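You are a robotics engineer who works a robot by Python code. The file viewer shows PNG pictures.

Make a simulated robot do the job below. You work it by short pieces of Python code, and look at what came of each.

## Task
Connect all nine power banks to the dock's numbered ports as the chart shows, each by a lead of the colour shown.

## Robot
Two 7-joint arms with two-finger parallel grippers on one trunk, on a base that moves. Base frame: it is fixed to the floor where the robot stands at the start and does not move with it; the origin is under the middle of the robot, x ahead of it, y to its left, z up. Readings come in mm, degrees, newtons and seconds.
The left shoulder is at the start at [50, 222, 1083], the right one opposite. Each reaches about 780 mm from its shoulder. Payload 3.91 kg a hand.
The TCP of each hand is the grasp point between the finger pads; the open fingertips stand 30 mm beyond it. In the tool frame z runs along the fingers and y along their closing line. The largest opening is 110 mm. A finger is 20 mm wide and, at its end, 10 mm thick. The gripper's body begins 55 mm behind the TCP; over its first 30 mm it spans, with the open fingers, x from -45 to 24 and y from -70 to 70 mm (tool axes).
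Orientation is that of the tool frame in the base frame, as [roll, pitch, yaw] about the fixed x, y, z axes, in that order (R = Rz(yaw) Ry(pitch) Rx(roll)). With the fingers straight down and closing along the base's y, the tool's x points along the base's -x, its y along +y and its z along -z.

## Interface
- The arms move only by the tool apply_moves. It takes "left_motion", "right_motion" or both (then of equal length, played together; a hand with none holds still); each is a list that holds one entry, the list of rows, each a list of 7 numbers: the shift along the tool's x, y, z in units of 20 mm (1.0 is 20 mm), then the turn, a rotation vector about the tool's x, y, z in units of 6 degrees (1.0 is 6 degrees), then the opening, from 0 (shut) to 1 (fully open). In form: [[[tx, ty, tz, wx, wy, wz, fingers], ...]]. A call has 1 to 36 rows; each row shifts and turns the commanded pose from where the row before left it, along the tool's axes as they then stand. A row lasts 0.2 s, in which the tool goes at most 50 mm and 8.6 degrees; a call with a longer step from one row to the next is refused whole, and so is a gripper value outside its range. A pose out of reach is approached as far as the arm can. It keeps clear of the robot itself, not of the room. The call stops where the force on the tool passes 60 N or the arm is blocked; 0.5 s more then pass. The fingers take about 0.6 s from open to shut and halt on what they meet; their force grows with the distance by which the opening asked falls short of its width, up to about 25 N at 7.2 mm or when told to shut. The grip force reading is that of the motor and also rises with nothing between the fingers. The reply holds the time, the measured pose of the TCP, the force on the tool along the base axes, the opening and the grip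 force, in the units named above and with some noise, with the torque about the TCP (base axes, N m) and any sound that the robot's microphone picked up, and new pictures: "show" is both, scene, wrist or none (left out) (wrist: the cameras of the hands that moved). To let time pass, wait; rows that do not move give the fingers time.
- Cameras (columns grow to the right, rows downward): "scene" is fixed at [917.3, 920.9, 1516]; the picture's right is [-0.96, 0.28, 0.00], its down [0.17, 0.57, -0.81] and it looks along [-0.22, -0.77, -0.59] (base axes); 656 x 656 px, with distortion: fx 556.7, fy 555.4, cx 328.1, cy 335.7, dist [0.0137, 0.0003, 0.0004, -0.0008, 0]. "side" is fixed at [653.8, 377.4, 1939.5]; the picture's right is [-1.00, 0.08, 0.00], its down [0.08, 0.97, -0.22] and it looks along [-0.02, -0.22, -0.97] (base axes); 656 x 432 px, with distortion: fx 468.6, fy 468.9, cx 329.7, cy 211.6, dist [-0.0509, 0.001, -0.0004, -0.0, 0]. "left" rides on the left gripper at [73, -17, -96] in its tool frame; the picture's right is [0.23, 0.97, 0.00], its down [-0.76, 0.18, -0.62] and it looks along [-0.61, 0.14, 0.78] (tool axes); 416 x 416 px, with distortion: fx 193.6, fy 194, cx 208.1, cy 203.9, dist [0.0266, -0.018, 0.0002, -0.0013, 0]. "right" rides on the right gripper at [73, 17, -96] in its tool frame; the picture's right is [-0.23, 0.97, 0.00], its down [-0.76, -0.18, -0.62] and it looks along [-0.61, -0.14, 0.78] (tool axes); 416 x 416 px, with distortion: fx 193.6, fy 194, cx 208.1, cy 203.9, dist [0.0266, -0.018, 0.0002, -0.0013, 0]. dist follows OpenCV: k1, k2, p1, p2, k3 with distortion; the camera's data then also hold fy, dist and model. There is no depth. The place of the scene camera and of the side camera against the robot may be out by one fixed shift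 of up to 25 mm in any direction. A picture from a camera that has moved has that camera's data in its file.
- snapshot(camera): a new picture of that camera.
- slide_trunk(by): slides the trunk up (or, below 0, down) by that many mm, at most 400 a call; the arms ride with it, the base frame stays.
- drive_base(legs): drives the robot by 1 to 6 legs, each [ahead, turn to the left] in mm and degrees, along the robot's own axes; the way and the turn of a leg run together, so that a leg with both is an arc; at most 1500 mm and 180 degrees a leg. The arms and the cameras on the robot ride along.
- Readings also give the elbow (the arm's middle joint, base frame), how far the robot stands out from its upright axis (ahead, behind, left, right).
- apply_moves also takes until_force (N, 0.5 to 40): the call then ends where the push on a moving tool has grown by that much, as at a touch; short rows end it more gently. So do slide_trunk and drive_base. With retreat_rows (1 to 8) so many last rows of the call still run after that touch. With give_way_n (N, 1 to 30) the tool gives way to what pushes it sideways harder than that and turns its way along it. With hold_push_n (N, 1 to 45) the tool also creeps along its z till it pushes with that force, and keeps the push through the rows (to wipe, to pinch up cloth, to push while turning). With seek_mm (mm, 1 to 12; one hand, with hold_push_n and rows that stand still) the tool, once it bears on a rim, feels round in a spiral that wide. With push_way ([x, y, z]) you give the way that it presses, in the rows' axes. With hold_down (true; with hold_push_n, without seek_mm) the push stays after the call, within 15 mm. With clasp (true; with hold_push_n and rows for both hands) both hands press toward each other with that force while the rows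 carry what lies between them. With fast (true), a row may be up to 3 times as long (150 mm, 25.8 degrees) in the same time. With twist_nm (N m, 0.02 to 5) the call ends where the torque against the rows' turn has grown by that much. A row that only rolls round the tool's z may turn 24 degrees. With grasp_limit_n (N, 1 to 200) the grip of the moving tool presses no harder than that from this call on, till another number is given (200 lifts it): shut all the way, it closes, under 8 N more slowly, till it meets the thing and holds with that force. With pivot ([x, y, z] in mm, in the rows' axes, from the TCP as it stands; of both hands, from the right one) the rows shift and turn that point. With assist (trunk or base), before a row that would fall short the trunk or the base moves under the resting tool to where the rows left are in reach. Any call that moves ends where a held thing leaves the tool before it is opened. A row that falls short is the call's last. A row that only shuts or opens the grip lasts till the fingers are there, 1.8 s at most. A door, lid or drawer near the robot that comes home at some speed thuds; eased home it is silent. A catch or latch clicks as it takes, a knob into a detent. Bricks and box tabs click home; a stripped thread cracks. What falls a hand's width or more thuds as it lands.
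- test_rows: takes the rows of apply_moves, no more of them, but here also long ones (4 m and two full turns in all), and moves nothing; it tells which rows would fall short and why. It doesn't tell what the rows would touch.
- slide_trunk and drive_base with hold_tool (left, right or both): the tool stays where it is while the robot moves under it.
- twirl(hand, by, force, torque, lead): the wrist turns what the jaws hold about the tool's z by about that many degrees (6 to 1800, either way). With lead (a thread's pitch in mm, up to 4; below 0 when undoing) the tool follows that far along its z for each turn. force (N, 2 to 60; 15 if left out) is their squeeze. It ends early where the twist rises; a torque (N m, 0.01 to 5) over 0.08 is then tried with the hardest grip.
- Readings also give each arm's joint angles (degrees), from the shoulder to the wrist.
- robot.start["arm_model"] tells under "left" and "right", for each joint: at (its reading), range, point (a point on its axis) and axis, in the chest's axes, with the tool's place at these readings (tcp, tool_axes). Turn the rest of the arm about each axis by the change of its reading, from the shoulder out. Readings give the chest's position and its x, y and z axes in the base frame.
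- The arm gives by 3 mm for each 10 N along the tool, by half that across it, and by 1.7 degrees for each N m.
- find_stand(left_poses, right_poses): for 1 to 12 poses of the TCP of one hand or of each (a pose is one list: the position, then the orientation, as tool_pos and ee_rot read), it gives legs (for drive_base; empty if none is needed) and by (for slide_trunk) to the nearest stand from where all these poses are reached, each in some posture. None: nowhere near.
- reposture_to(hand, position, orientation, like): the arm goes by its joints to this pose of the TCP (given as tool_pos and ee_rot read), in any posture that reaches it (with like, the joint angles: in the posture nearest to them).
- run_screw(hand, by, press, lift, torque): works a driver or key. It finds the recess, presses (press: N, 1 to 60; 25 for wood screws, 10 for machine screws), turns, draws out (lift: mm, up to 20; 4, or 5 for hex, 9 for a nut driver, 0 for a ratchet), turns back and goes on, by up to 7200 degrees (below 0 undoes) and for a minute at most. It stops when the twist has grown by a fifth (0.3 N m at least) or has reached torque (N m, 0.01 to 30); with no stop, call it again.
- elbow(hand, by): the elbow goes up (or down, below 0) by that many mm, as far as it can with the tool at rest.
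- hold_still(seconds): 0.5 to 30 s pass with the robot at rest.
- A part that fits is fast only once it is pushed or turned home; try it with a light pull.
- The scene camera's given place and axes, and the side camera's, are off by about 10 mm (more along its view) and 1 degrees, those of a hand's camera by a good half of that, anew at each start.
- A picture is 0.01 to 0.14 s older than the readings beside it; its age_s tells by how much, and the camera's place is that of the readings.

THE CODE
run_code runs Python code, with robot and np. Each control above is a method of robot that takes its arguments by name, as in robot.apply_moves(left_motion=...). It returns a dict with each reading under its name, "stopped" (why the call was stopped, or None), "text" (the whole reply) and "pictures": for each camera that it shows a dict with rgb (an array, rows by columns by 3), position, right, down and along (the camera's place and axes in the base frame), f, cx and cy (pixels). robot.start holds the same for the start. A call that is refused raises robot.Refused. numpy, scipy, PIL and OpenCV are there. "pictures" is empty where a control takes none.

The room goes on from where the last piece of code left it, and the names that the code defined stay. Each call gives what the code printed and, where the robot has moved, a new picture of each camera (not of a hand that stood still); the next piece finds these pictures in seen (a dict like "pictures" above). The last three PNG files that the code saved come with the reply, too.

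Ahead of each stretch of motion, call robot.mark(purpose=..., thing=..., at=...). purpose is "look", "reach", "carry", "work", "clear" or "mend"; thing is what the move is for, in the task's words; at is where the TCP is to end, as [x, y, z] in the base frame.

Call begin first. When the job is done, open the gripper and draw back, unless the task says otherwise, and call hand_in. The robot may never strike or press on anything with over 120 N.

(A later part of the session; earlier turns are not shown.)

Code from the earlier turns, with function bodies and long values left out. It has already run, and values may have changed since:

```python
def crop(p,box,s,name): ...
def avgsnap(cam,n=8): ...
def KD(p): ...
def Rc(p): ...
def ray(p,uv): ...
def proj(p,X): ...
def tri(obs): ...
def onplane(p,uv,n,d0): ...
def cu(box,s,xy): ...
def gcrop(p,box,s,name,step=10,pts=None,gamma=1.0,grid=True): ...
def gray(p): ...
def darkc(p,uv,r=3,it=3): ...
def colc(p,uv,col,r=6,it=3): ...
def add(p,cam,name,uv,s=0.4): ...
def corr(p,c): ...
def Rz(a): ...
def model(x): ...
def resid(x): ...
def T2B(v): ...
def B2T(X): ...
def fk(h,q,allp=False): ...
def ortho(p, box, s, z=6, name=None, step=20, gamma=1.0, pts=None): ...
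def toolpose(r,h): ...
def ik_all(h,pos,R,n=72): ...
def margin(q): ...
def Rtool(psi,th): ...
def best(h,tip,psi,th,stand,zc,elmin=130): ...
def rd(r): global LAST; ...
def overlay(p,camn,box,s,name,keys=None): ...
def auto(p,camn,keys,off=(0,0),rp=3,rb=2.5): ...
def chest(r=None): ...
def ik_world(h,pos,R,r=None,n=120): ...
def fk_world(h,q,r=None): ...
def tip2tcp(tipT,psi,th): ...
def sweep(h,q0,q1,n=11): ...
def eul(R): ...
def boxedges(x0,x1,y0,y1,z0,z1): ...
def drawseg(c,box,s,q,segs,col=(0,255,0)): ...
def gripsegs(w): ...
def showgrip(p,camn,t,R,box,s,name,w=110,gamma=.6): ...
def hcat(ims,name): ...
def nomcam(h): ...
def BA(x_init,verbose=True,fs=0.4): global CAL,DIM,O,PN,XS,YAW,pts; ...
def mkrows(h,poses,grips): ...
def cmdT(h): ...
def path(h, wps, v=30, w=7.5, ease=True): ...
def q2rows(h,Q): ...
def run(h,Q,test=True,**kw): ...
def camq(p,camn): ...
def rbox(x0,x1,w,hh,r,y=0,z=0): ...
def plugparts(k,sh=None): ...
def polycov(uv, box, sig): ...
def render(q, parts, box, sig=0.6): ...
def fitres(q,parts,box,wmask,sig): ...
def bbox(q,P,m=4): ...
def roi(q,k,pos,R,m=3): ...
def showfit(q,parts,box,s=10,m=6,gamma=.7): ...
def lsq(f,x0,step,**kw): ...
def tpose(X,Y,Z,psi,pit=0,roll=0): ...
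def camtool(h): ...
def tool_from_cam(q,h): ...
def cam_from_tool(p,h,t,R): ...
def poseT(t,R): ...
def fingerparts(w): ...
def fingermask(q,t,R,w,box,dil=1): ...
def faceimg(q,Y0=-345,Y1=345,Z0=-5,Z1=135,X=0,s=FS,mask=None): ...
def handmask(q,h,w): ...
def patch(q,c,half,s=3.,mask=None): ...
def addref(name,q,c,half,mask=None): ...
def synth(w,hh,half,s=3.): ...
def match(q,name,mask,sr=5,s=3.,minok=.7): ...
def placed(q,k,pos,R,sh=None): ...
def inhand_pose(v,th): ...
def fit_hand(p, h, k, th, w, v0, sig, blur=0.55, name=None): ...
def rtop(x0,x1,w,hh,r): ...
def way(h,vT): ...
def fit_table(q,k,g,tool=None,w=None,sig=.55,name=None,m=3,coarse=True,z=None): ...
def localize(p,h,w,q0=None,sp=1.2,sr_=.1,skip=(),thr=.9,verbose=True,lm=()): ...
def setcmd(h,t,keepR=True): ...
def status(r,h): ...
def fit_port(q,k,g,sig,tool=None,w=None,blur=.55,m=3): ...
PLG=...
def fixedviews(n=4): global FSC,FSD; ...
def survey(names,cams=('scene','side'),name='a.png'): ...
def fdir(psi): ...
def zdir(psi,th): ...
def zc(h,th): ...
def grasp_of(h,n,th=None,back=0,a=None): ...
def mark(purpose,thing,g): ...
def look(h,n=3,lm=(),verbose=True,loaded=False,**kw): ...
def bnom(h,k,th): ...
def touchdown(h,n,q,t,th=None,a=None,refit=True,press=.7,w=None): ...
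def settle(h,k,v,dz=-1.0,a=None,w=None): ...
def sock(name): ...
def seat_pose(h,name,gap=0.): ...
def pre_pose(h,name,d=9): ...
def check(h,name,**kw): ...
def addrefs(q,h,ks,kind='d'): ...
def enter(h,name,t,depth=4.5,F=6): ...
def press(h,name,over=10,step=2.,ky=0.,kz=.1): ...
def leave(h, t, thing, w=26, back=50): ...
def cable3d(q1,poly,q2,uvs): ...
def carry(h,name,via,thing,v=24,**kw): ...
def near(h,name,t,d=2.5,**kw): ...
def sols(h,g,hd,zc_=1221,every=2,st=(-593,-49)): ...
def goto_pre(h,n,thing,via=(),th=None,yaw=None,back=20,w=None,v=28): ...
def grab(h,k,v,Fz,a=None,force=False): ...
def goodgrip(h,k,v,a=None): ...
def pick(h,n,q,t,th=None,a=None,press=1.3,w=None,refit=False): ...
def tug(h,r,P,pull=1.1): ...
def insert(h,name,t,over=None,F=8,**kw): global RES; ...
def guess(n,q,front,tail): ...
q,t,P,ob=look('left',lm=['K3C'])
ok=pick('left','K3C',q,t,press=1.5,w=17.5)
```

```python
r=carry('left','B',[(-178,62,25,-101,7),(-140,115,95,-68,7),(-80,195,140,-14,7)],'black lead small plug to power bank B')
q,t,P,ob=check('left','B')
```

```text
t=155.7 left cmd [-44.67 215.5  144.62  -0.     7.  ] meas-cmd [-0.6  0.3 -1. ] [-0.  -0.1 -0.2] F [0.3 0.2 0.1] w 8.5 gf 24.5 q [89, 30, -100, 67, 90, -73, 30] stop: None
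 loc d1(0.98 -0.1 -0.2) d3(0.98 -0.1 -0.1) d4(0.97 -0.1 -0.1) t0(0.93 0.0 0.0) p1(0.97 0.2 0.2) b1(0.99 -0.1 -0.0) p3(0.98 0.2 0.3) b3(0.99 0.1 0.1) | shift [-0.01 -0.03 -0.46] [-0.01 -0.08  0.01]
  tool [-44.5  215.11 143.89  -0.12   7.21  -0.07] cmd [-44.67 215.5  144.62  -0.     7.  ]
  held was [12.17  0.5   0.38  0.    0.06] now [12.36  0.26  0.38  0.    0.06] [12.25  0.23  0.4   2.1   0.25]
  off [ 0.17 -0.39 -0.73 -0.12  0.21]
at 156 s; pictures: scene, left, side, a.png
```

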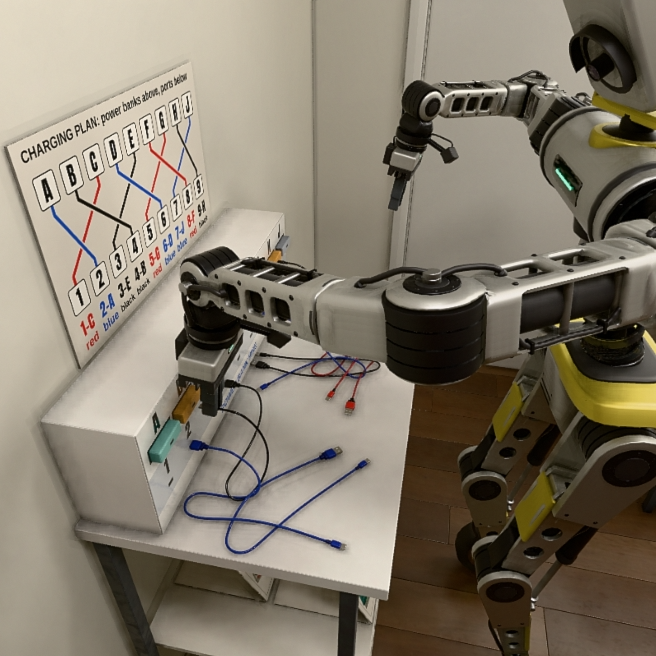

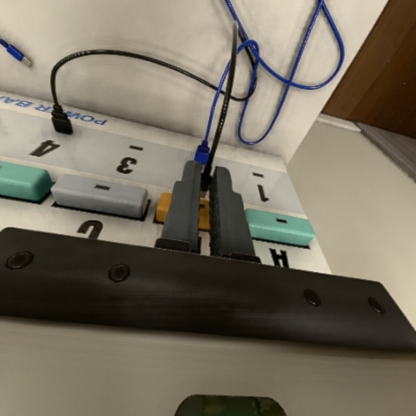

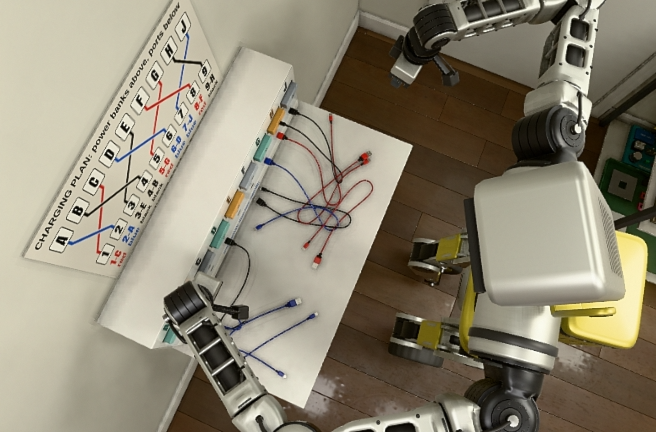

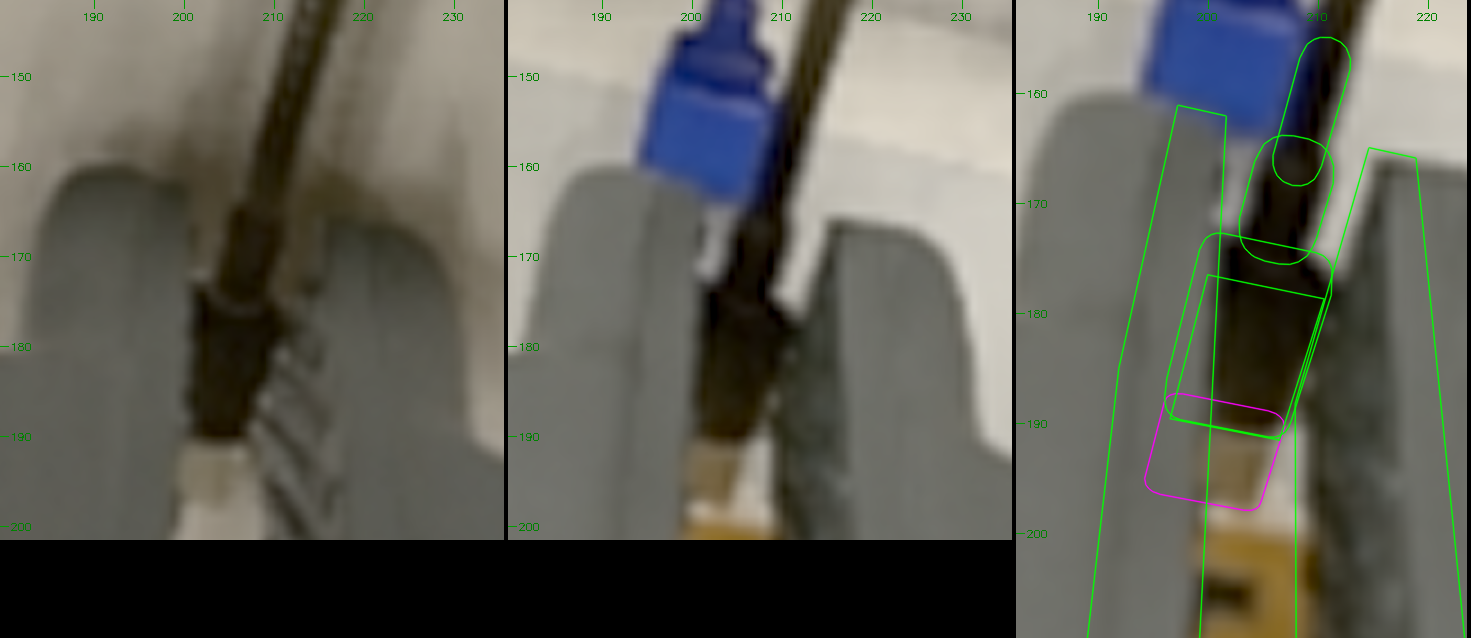

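```python
ok=insert('left','B',t); q,t,P,r=RES; print(ok)
```

```text
t=156.6 left cmd [-38.17 215.5  144.62   0.12   6.79] meas-cmd [-2.4  1.1 -1.4] [-0.1 -0.  -0.3] F [-0.8  0.5  0.3] w 8.5 gf 25.0 q [88, 28, -100, 64, 90, -74, 29] stop: None
 loc d1(0.98 -0.1 -0.3) d3(0.98 -0.1 -0.1) d4(0.97 -0.1 -0.1) t0(0.93 -0.0 -0.1) p1(0.97 0.2 0.1) b1(0.99 -0.1 0.0) p3(0.98 0.2 0.2) b3(0.99 0.1 0.1) | shift [ 0.57 -0.19 -0.46] [ 0.04 -0.07  0.  ]
  tool [-39.06 215.26 144.06  -0.23   6.79  -0.15] cmd [-38.17 215.5  144.62   0.12   6.79]
  off [-0.9  -0.24 -0.56 -0.23 -0.21]
t=158.5 left cmd [-30.17 215.5  144.62   0.12   6.79] meas-cmd [-4.9 -0.4 -0.4] [ 0.   0.8 -0.3] F [-8.3  1.3  1.4] w 8.4 gf 24.9 q [89, 26, -102, 61, 93, -74, 27] stop: None
  depth 0.9 tool [-34.79 215.15 145.32  -0.14   6.11  -0.08]
NOT ENTERED
False
at 159 s; pictures: scene, left, side, a.png
```

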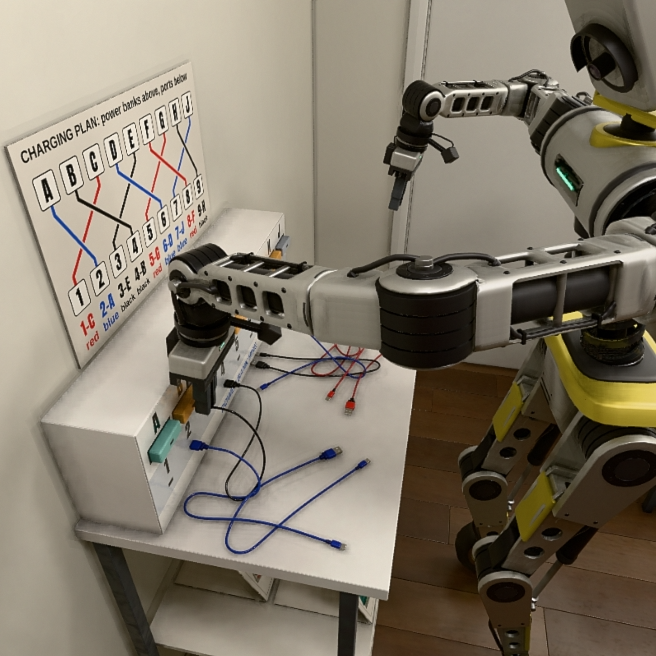

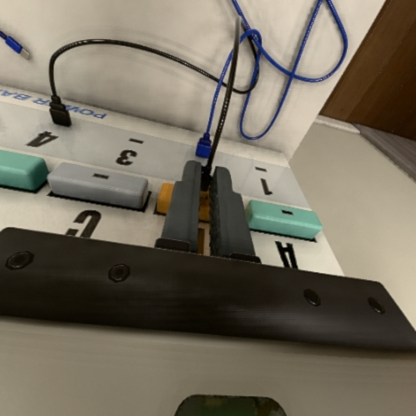

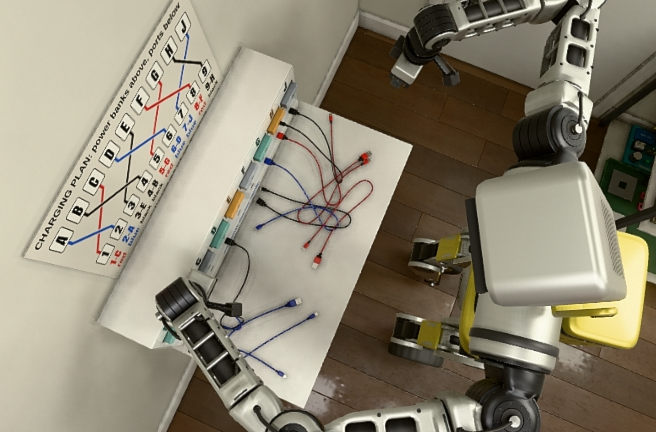

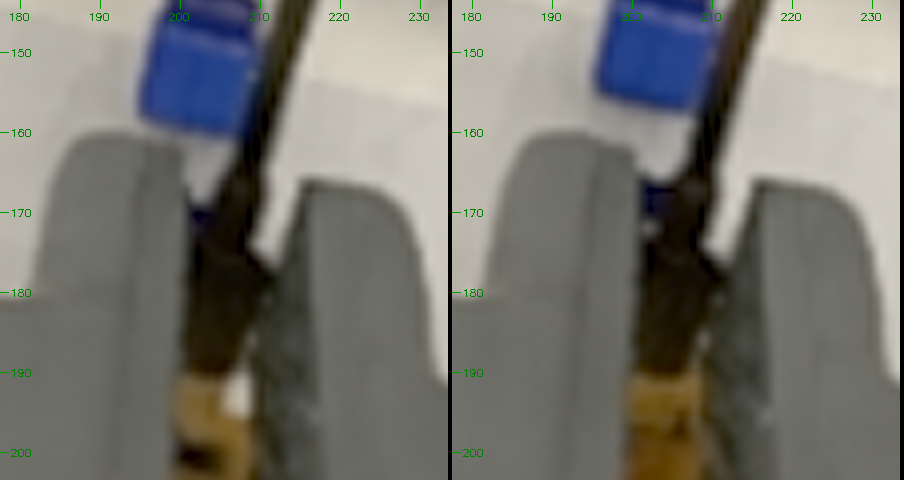

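```python
h='left'; c=cmdT(h); mark('work','push plug into socket B',seat_pose(h,'B'))
r=run(h,[np.r_[c+[1.5,0,0,0,0],0],np.r_[c+[3,0,0,0,0],0],np.r_[c+[3,0,0,0,0],0],np.r_[c+[3,0,0,0,0],0]])
q,t,P,ob=look(h,3,verbose=False); print('depth',P[0]-pre_pose(h,'B',0)[0],P)
gcrop(q,(178,154,234,214),10,'a.png',gamma=.6)
```

```text
t=159.4 left cmd [-27.17 215.5  144.62   0.12   6.79] meas-cmd [-5.4  1.6  0.3] [-0.1  0.8 -0.2] F [-11.1  -0.1   1.9] w 8.4 gf 24.9 q [89, 26, -102, 60, 93, -74, 26] stop: None
depth 3.046890901829869 [-32.62 215.69 145.34  -0.16   5.91  -0.15]
at 159 s; pictures: scene, side, a.png
```

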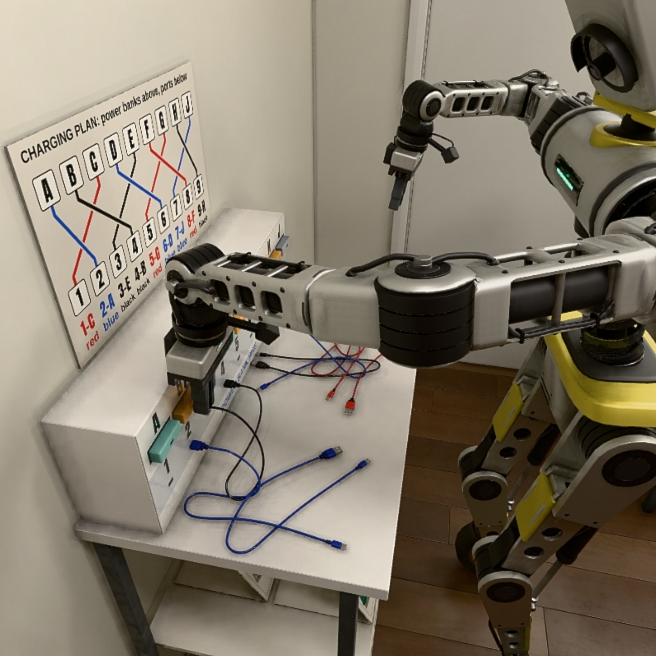

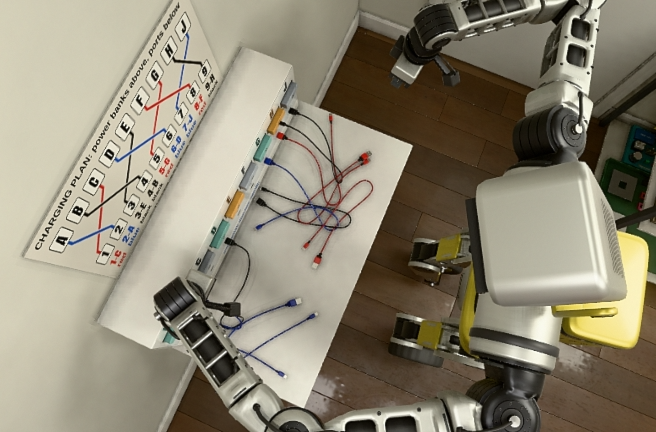

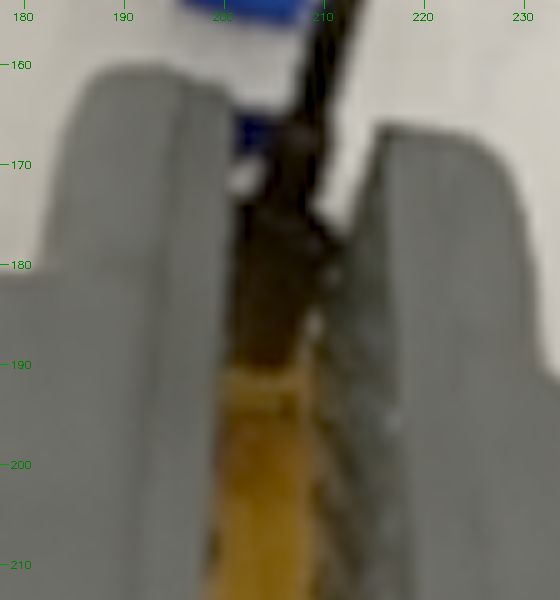

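```python
q,t,P,r=press('left','B',over=9.5,kz=0)
if 'snap' in r['text']: q,t,P=tug('left',r,P)
gcrop(q,(178,154,234,214),10,'a.png',gamma=.6)
```

```text
t=161.1 left cmd [-18.67 215.5  144.62   0.12   6.79] meas-cmd [-10.4   0.4   1.7] [-0.   1.8 -0.2] F [-21.9   0.7   2.8] w 8.4 gf 25.5 q [89, 24, -101, 56, 94, -75, 24] stop: None
  > heard: snap
  gap 0.50 tool [-28.67 215.54 145.6   -0.14   5.01  -0.04]
t=162.3 left cmd [-31.01 215.5  144.28   0.12   6.79] meas-cmd [1.2 1.9 0.9] [-0.1 -0.2 -0.1] F [ 3.9  1.9 -2.3] w 8.4 gf 24.9 q [89, 26, -101, 61, 92, -73, 27] stop: None
  moved under pull -0.20 [-28.87 215.5  145.08   0.07   7.02  -0.16]
at 162 s; pictures: scene, side, a.png
```

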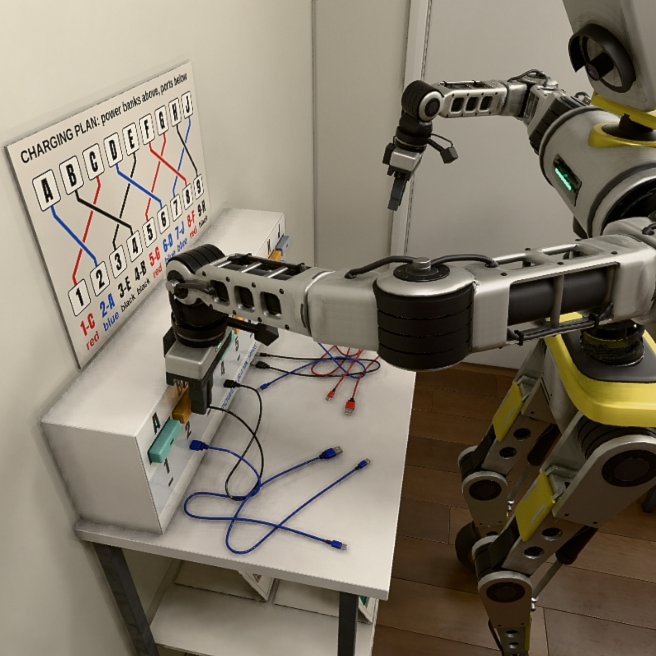

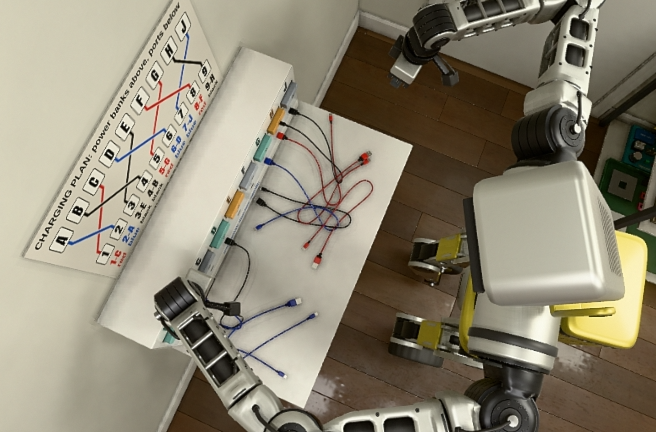

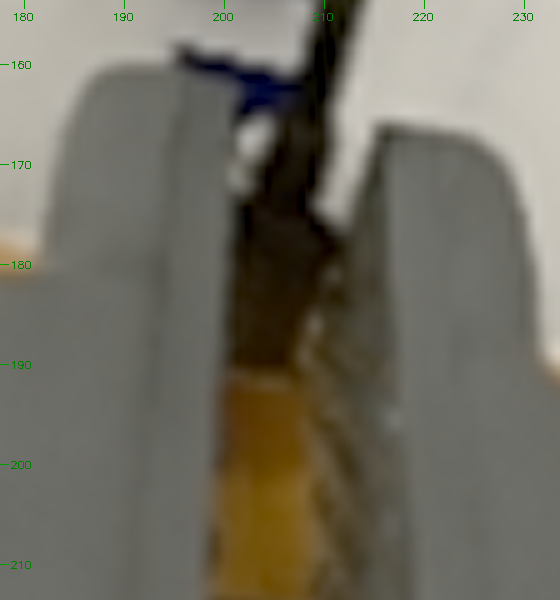

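```python
fixedviews(5)
p=avgsnap('left',6)
gcrop(p,(170,0,370,150),7,'h.png',gamma=.7)
gcrop(FSC,(170,430,380,570),7,'s.png',gamma=.7)
ortho(FSD,(-340,20,-360,360),2,z=4,name='o.png',step=40,gamma=.8)
```

```text
at 162 s; pictures: h.png, s.png, o.png
```

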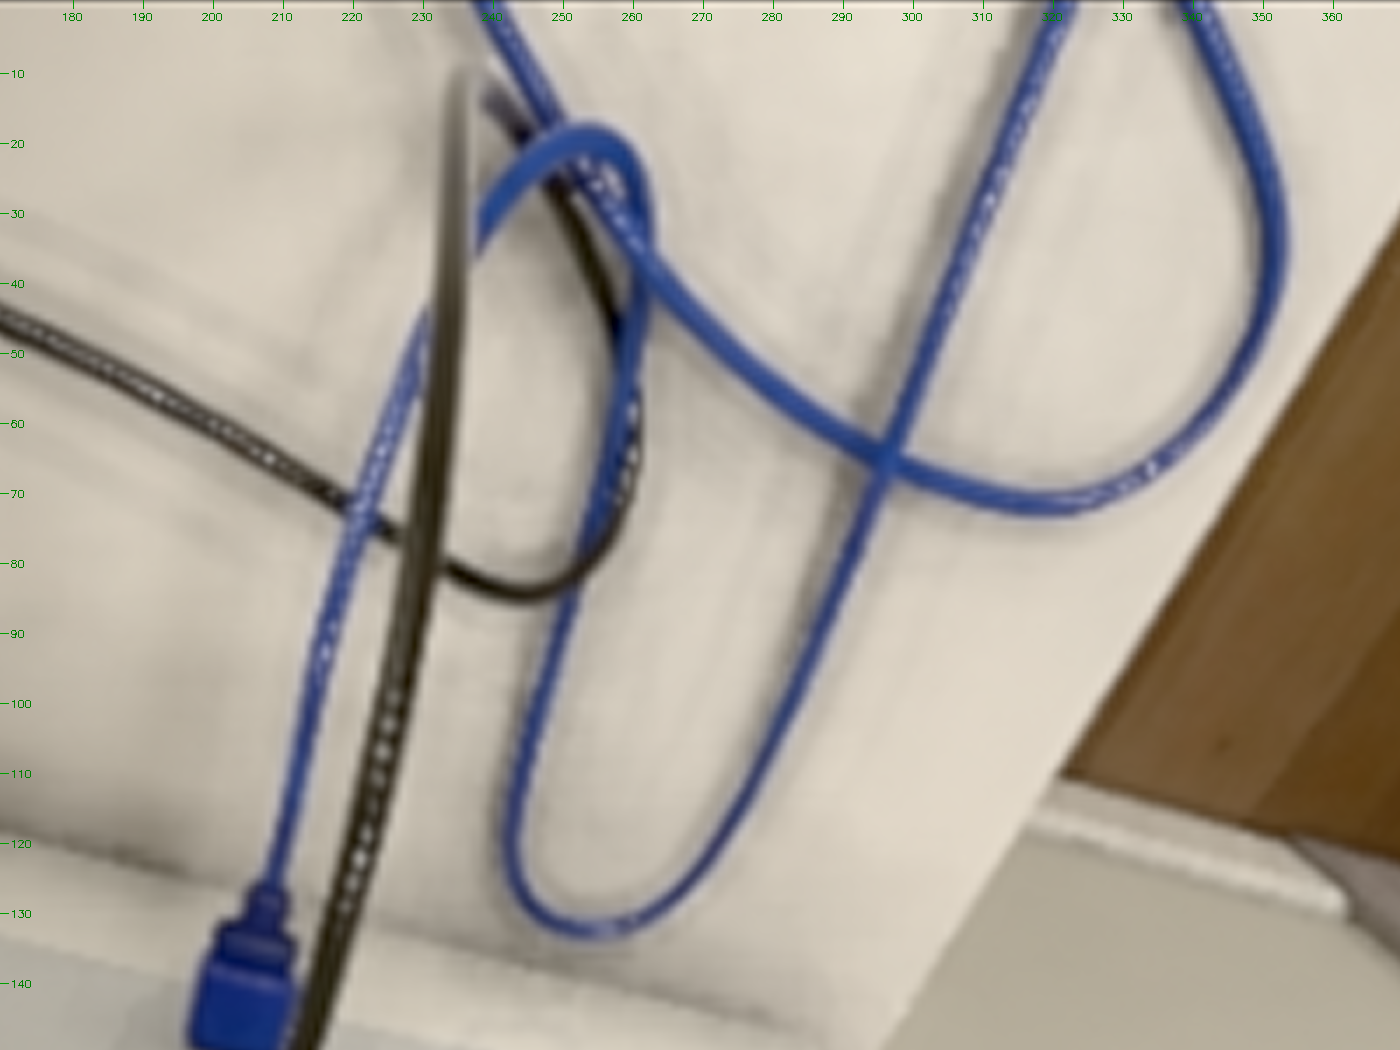

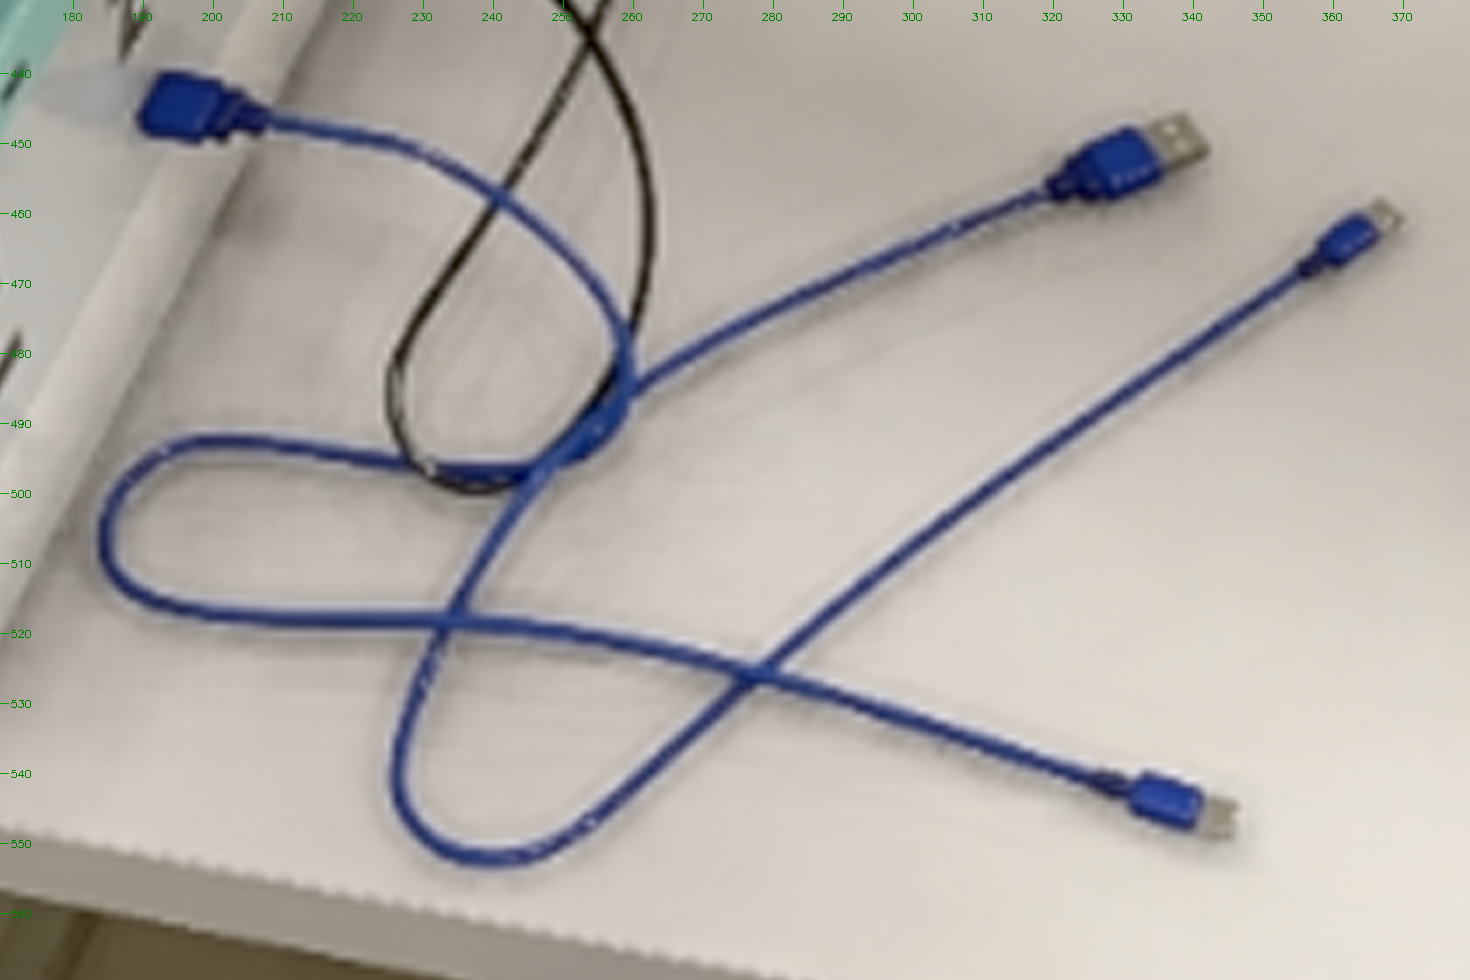

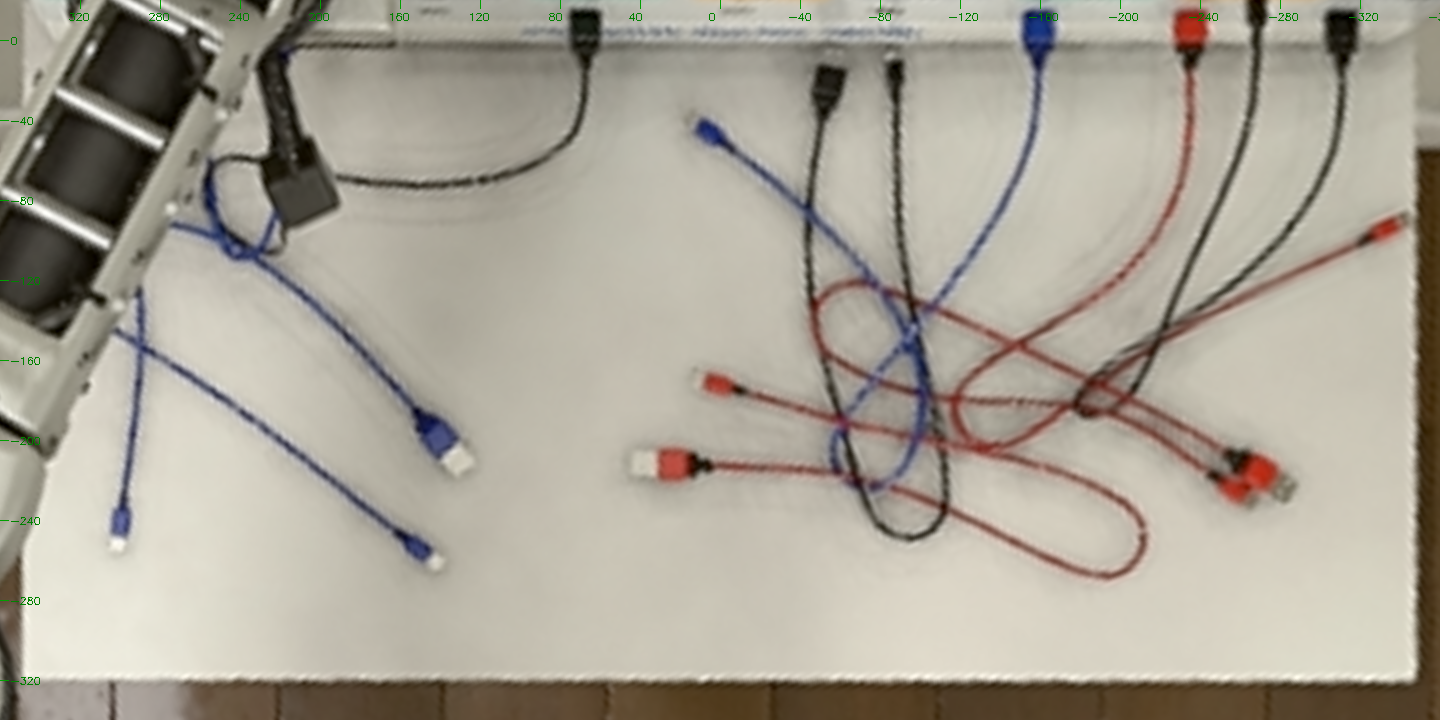

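```python
PLG['B2A']=np.array([-204,136,-135.]); PLG['B3C']=np.array([-247,300,178.])
survey(['R3A','R3C','B2A','B2C','B3C'],cams=('scene','side'))
h='left'; c=cmdT(h); g=grasp_of(h,'R3A',back=20); g2=grasp_of(h,'R3A',back=50); print(g,g2)
w0=np.r_[c[:3]-zdir(c[3],c[4])*40,c[3:],19]
Q=path(h,[w0,(-120,130,175,30,18,24),np.r_[g2,26],np.r_[g,26],np.r_[grasp_of(h,'R3A'),26]],v=28); print(len(Q))
print(robot.test_rows(left_motion=[q2rows(h,Q)[1]])['text'])
```

```text
R3A [-211.6   31.3   88.4] rms 10
R3C [-169.9    7.9   75.7] rms 11
B2A [-205.   135.4 -140.4] rms 10
B2C [-258.1  145.3 -127.3] rms 9
B3C [-247.6  300.5  173.2] rms 12
[-212.19    9.21   23.42   88.35   35.  ] [-212.69   -7.99   47.99   88.35   35.  ]
18
every row is in reach
at 162 s; pictures: scene, side, a.png
```

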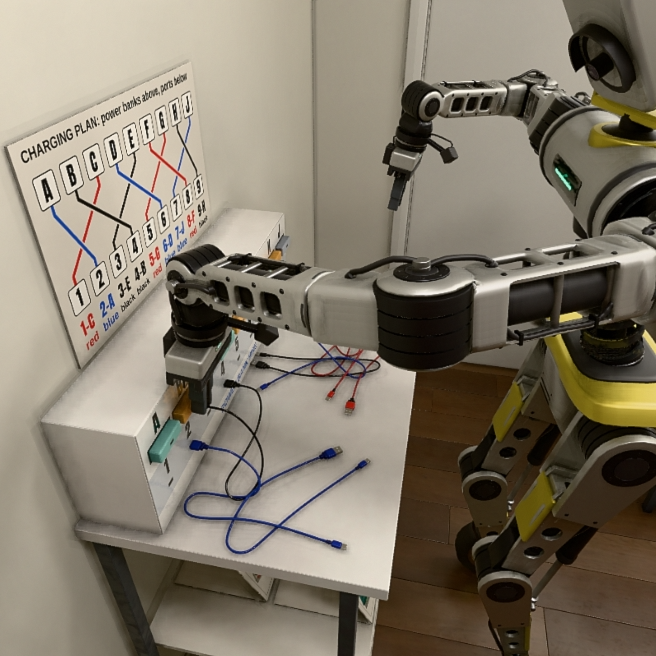

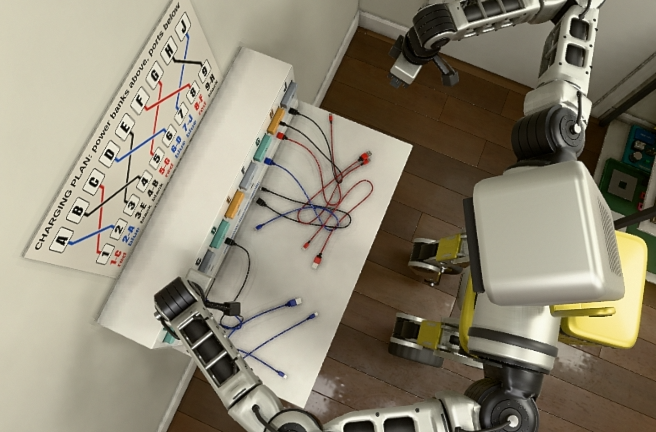

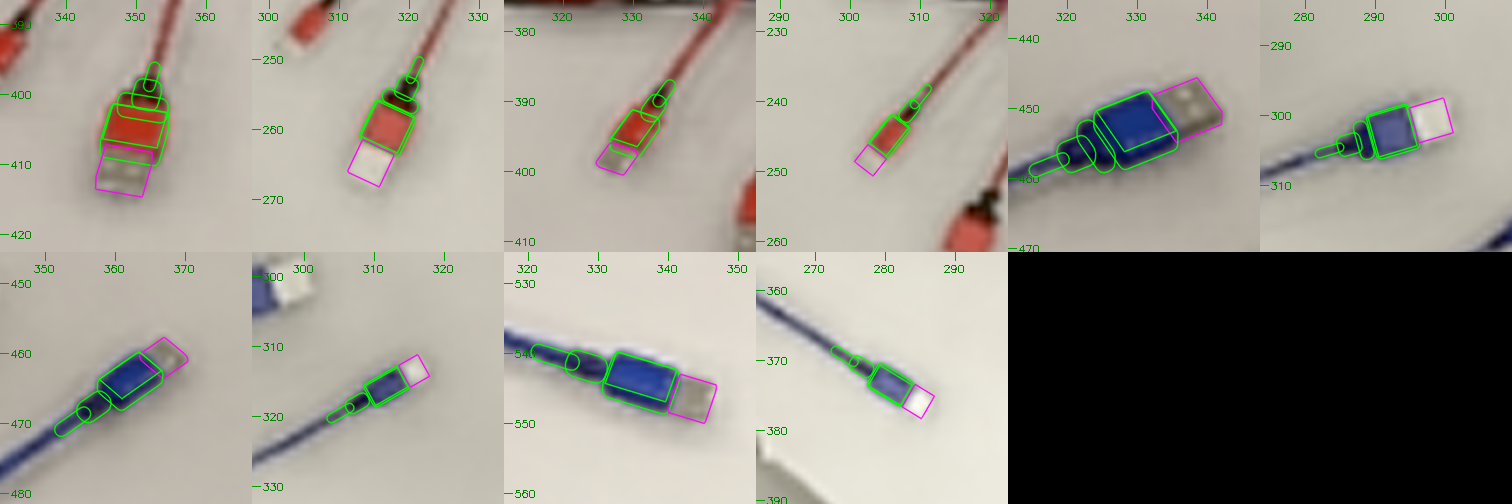

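```python
h='left'; w0=leave(h,t,'black lead at power bank B',w=19,back=40)
r=goto_pre(h,'R3A','red lead big plug',via=[w0,(-120,130,175,30,18,24)])
q,t,P,ob=look(h,lm=['R3A','R3C'])
x=fit_table(q,'A',PLG['R3A'],t,LAST[h+'_grip_width'],name='a.png'); print(x[0])
```

```text
t=163.3 left cmd [-31.01 215.5  144.28   0.12   6.79] meas-cmd [ 0.2 -0.3  0.9] [-0.1 -0.3 -0.1] F [-0.   0.4  0.2] w 19.4 gf 0.1 q [89, 26, -101, 61, 92, -73, 27] stop: None
t=167.3 left cmd [-212.19    9.21   23.42   88.35   35.  ] meas-cmd [-1.7  0.3  1.8] [-0.1  0.1 -0.3] F [ 0.1 -0.2  0.6] w 25.2 gf 0.1 q [72, -12, -114, 66, 72, -99, 166] stop: None
 loc R3A(1.00 -0.1 0.6) R3C(1.00 -0.0 -0.7) | shift [ 2.18 -3.32 -1.83] [ 0.02 -0.03  0.03]
  tool [-211.34    6.21   23.5    88.11   34.87    0.08] cmd [-212.19    9.21   23.42   88.35   35.  ]
[-211.35   30.29   87.58]
at 167 s; pictures: scene, left, side, a.png
```

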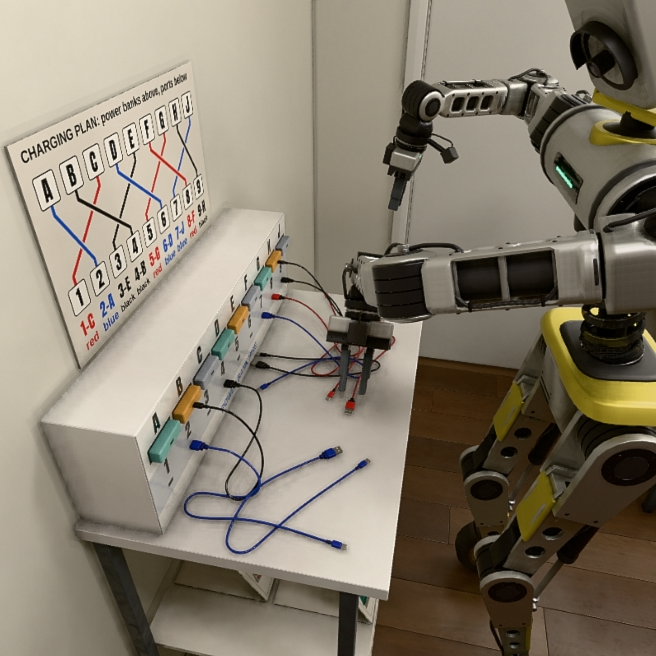

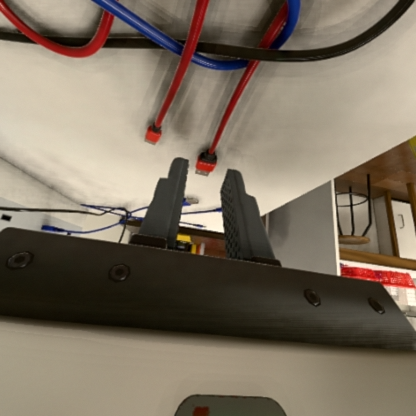

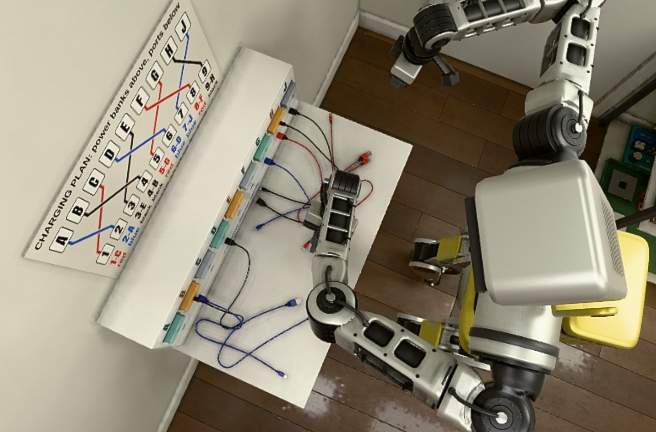

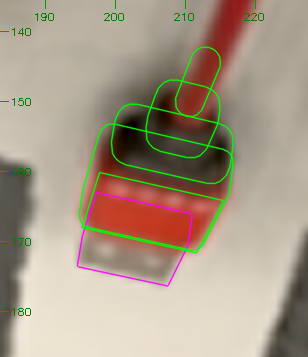

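```python
PLG['R3A']=np.array([-211.4,30.5,88.2]); ok=pick('left','R3A',q,t,a=11.2,press=1.3); print(ok)
```

```text
t=168.8 left cmd [-211.25   19.29    5.74   88.2    35.  ] meas-cmd [-2.5  4.6  2.2] [-0.1  0.1  0.6] F [-0.4 -0.1 -0.3] w 25.2 gf 0.0 q [72, -11, -117, 67, 73, -96, 166] stop: None
  in hand [12.6   0.86 -3.09  0.01 -1.83] Fz -0.29
t=169.5 left cmd [-211.25   19.29    4.74   88.2    35.  ] meas-cmd [-2.3  4.5  3.2] [-0.  -0.1  0.5] F [-1.1  0.4  2.5] w 25.1 gf 0.0 q [72, -11, -117, 67, 73, -96, 166] stop: None
  in hand [12.56  1.16 -3.09  0.01 -1.97] Fz 2.53
  hop [-1.24  1.6   0.  ]
t=171.1 left cmd [-212.49   20.89    4.95   88.2    35.  ] meas-cmd [-0.7  2.6  2.2] [ 0.1 -0.   0.5] F [-0.6 -0.2  2.8] w 15.1 gf 25.2 q [72, -11, -117, 67, 73, -96, 166] stop: None
  held [12.12  0.22 -3.09  0.01 -0.15]
True
at 171 s; pictures: scene, left, side, b.png
```

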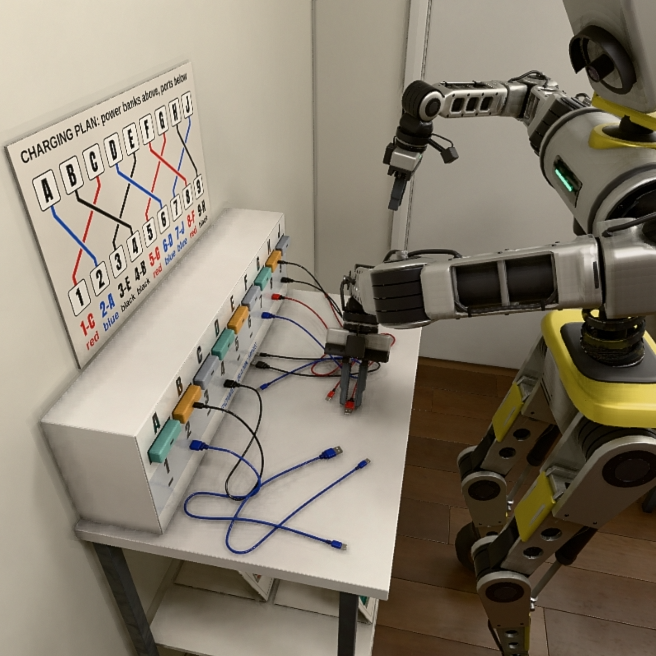

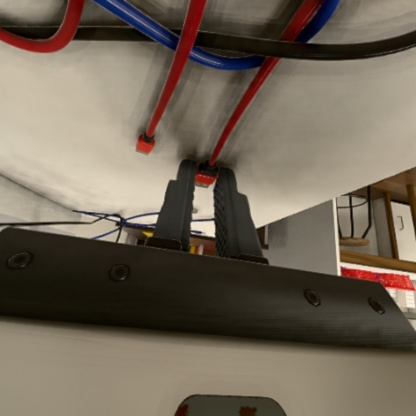

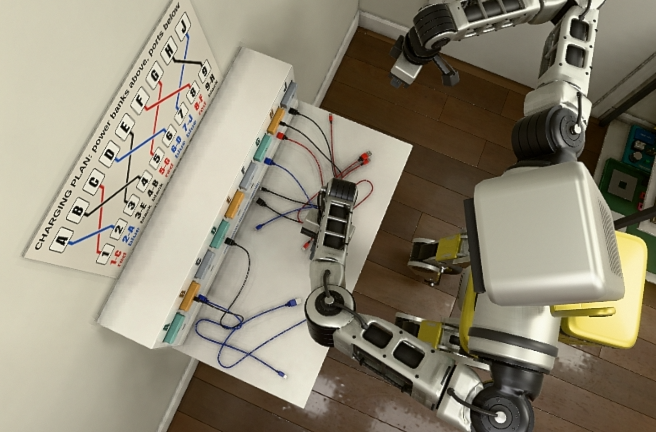

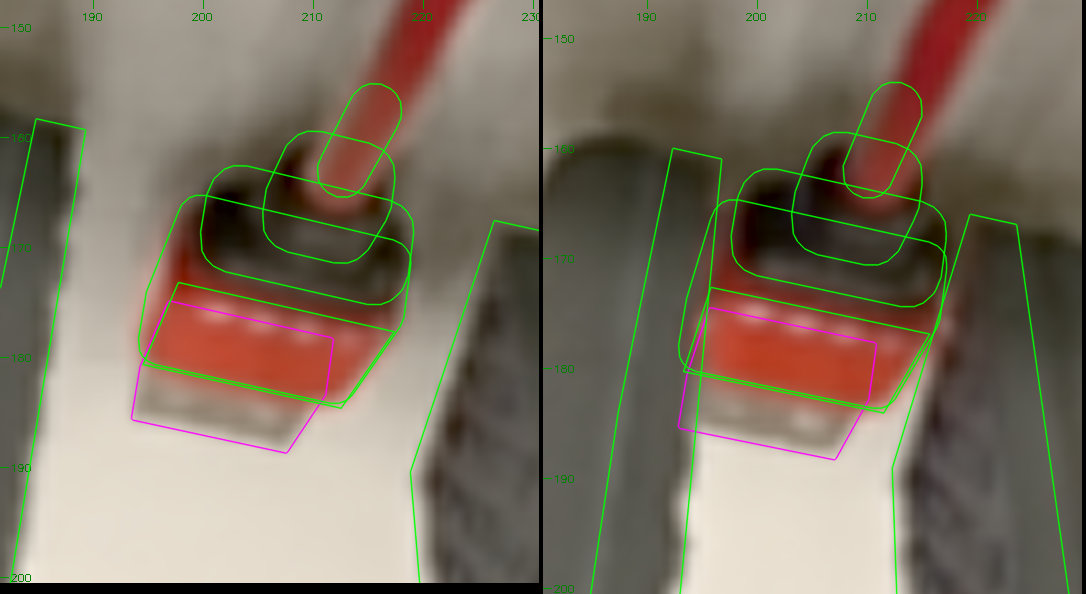

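```python
h='left'; mark('carry','red lead big plug to port 1',pre_pose(h,'1'))
Q=path(h,[(-212,40,22,87,35,0),(-212,120,34,80,35,0),(-208,215,42,62,35,0)],v=18); r=run(h,Q)
fixedviews(3); ortho(FSD,(-340,20,-360,360),2,z=4,name='o.png',step=40,gamma=.8)
```

```text
t=174.2 left cmd [-208.  215.   42.   62.   35.] meas-cmd [-3.7  2.6  1.7] [-0.3  0.1  0.4] F [ 0.7 -0.1  0. ] w 15.1 gf 25.0 q [81, 31, -120, 109, 48, -89, 146] stop: None
at 174 s; pictures: scene, left, side, o.png
```

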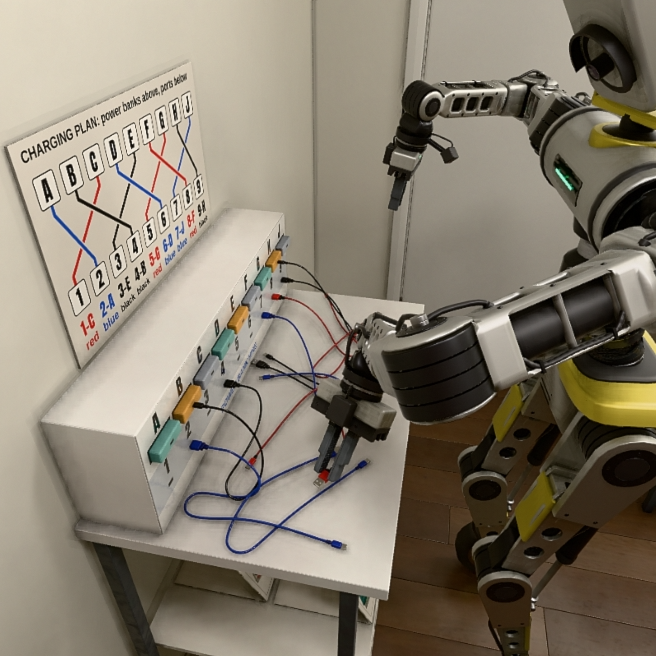

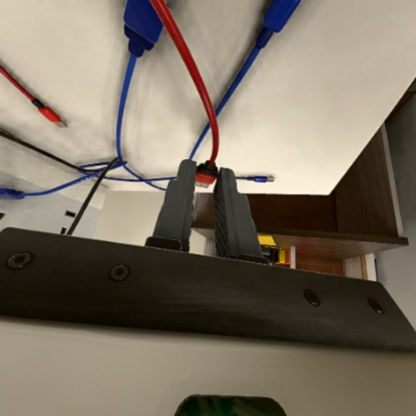

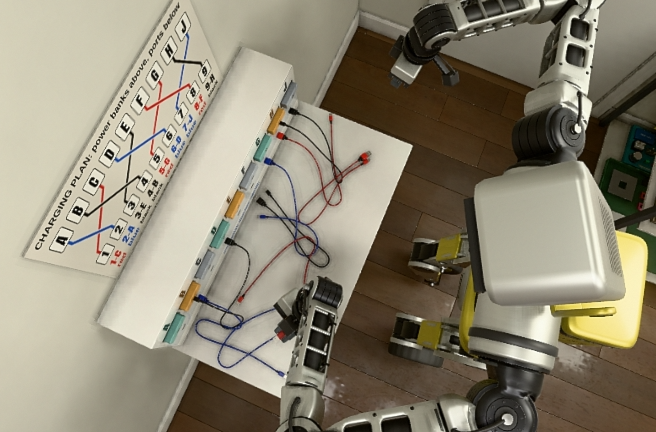

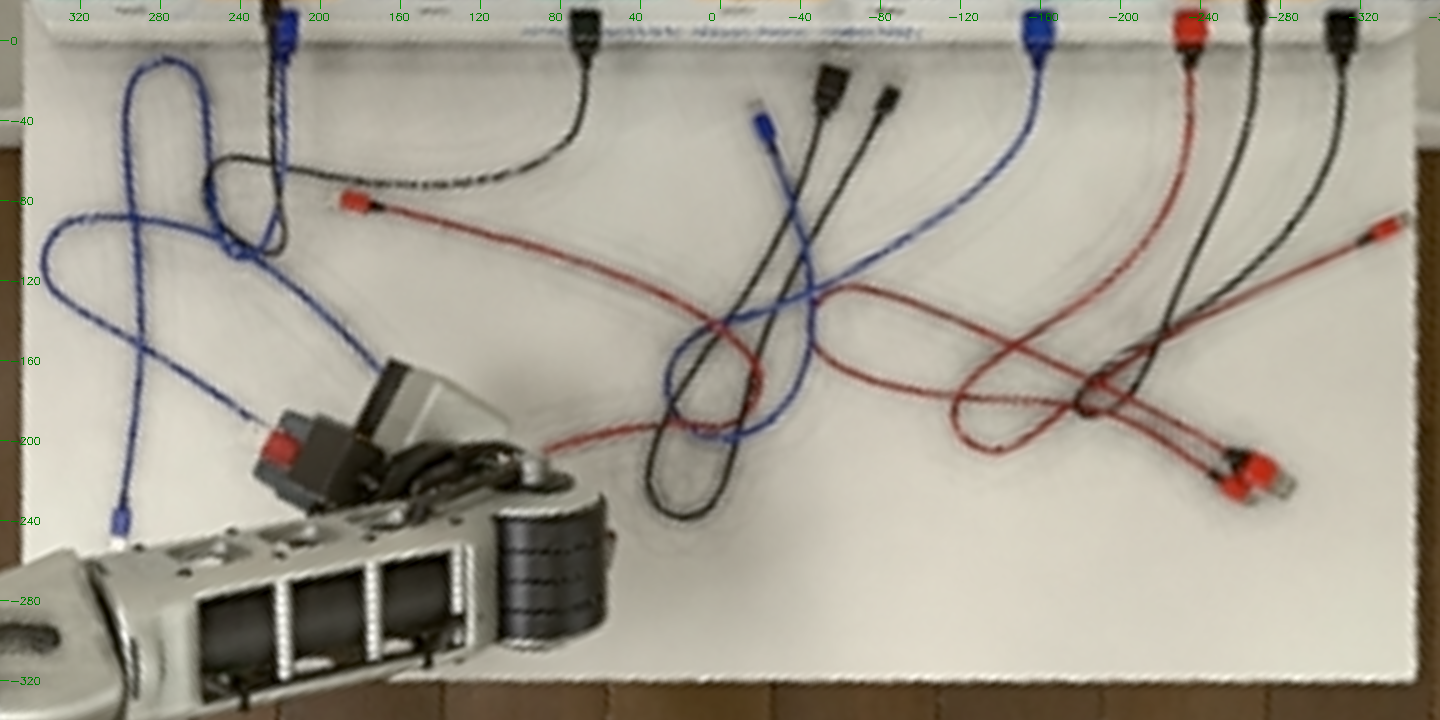

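```python
fixedviews(10)
ortho(FSD,(-260,-60,-100,110),6,z=4,name='o.png',step=20,gamma=.8)
gcrop(FSC,(250,340,370,440),10,'s.png',gamma=.7)
```

```text
at 174 s; pictures: o.png, s.png
```

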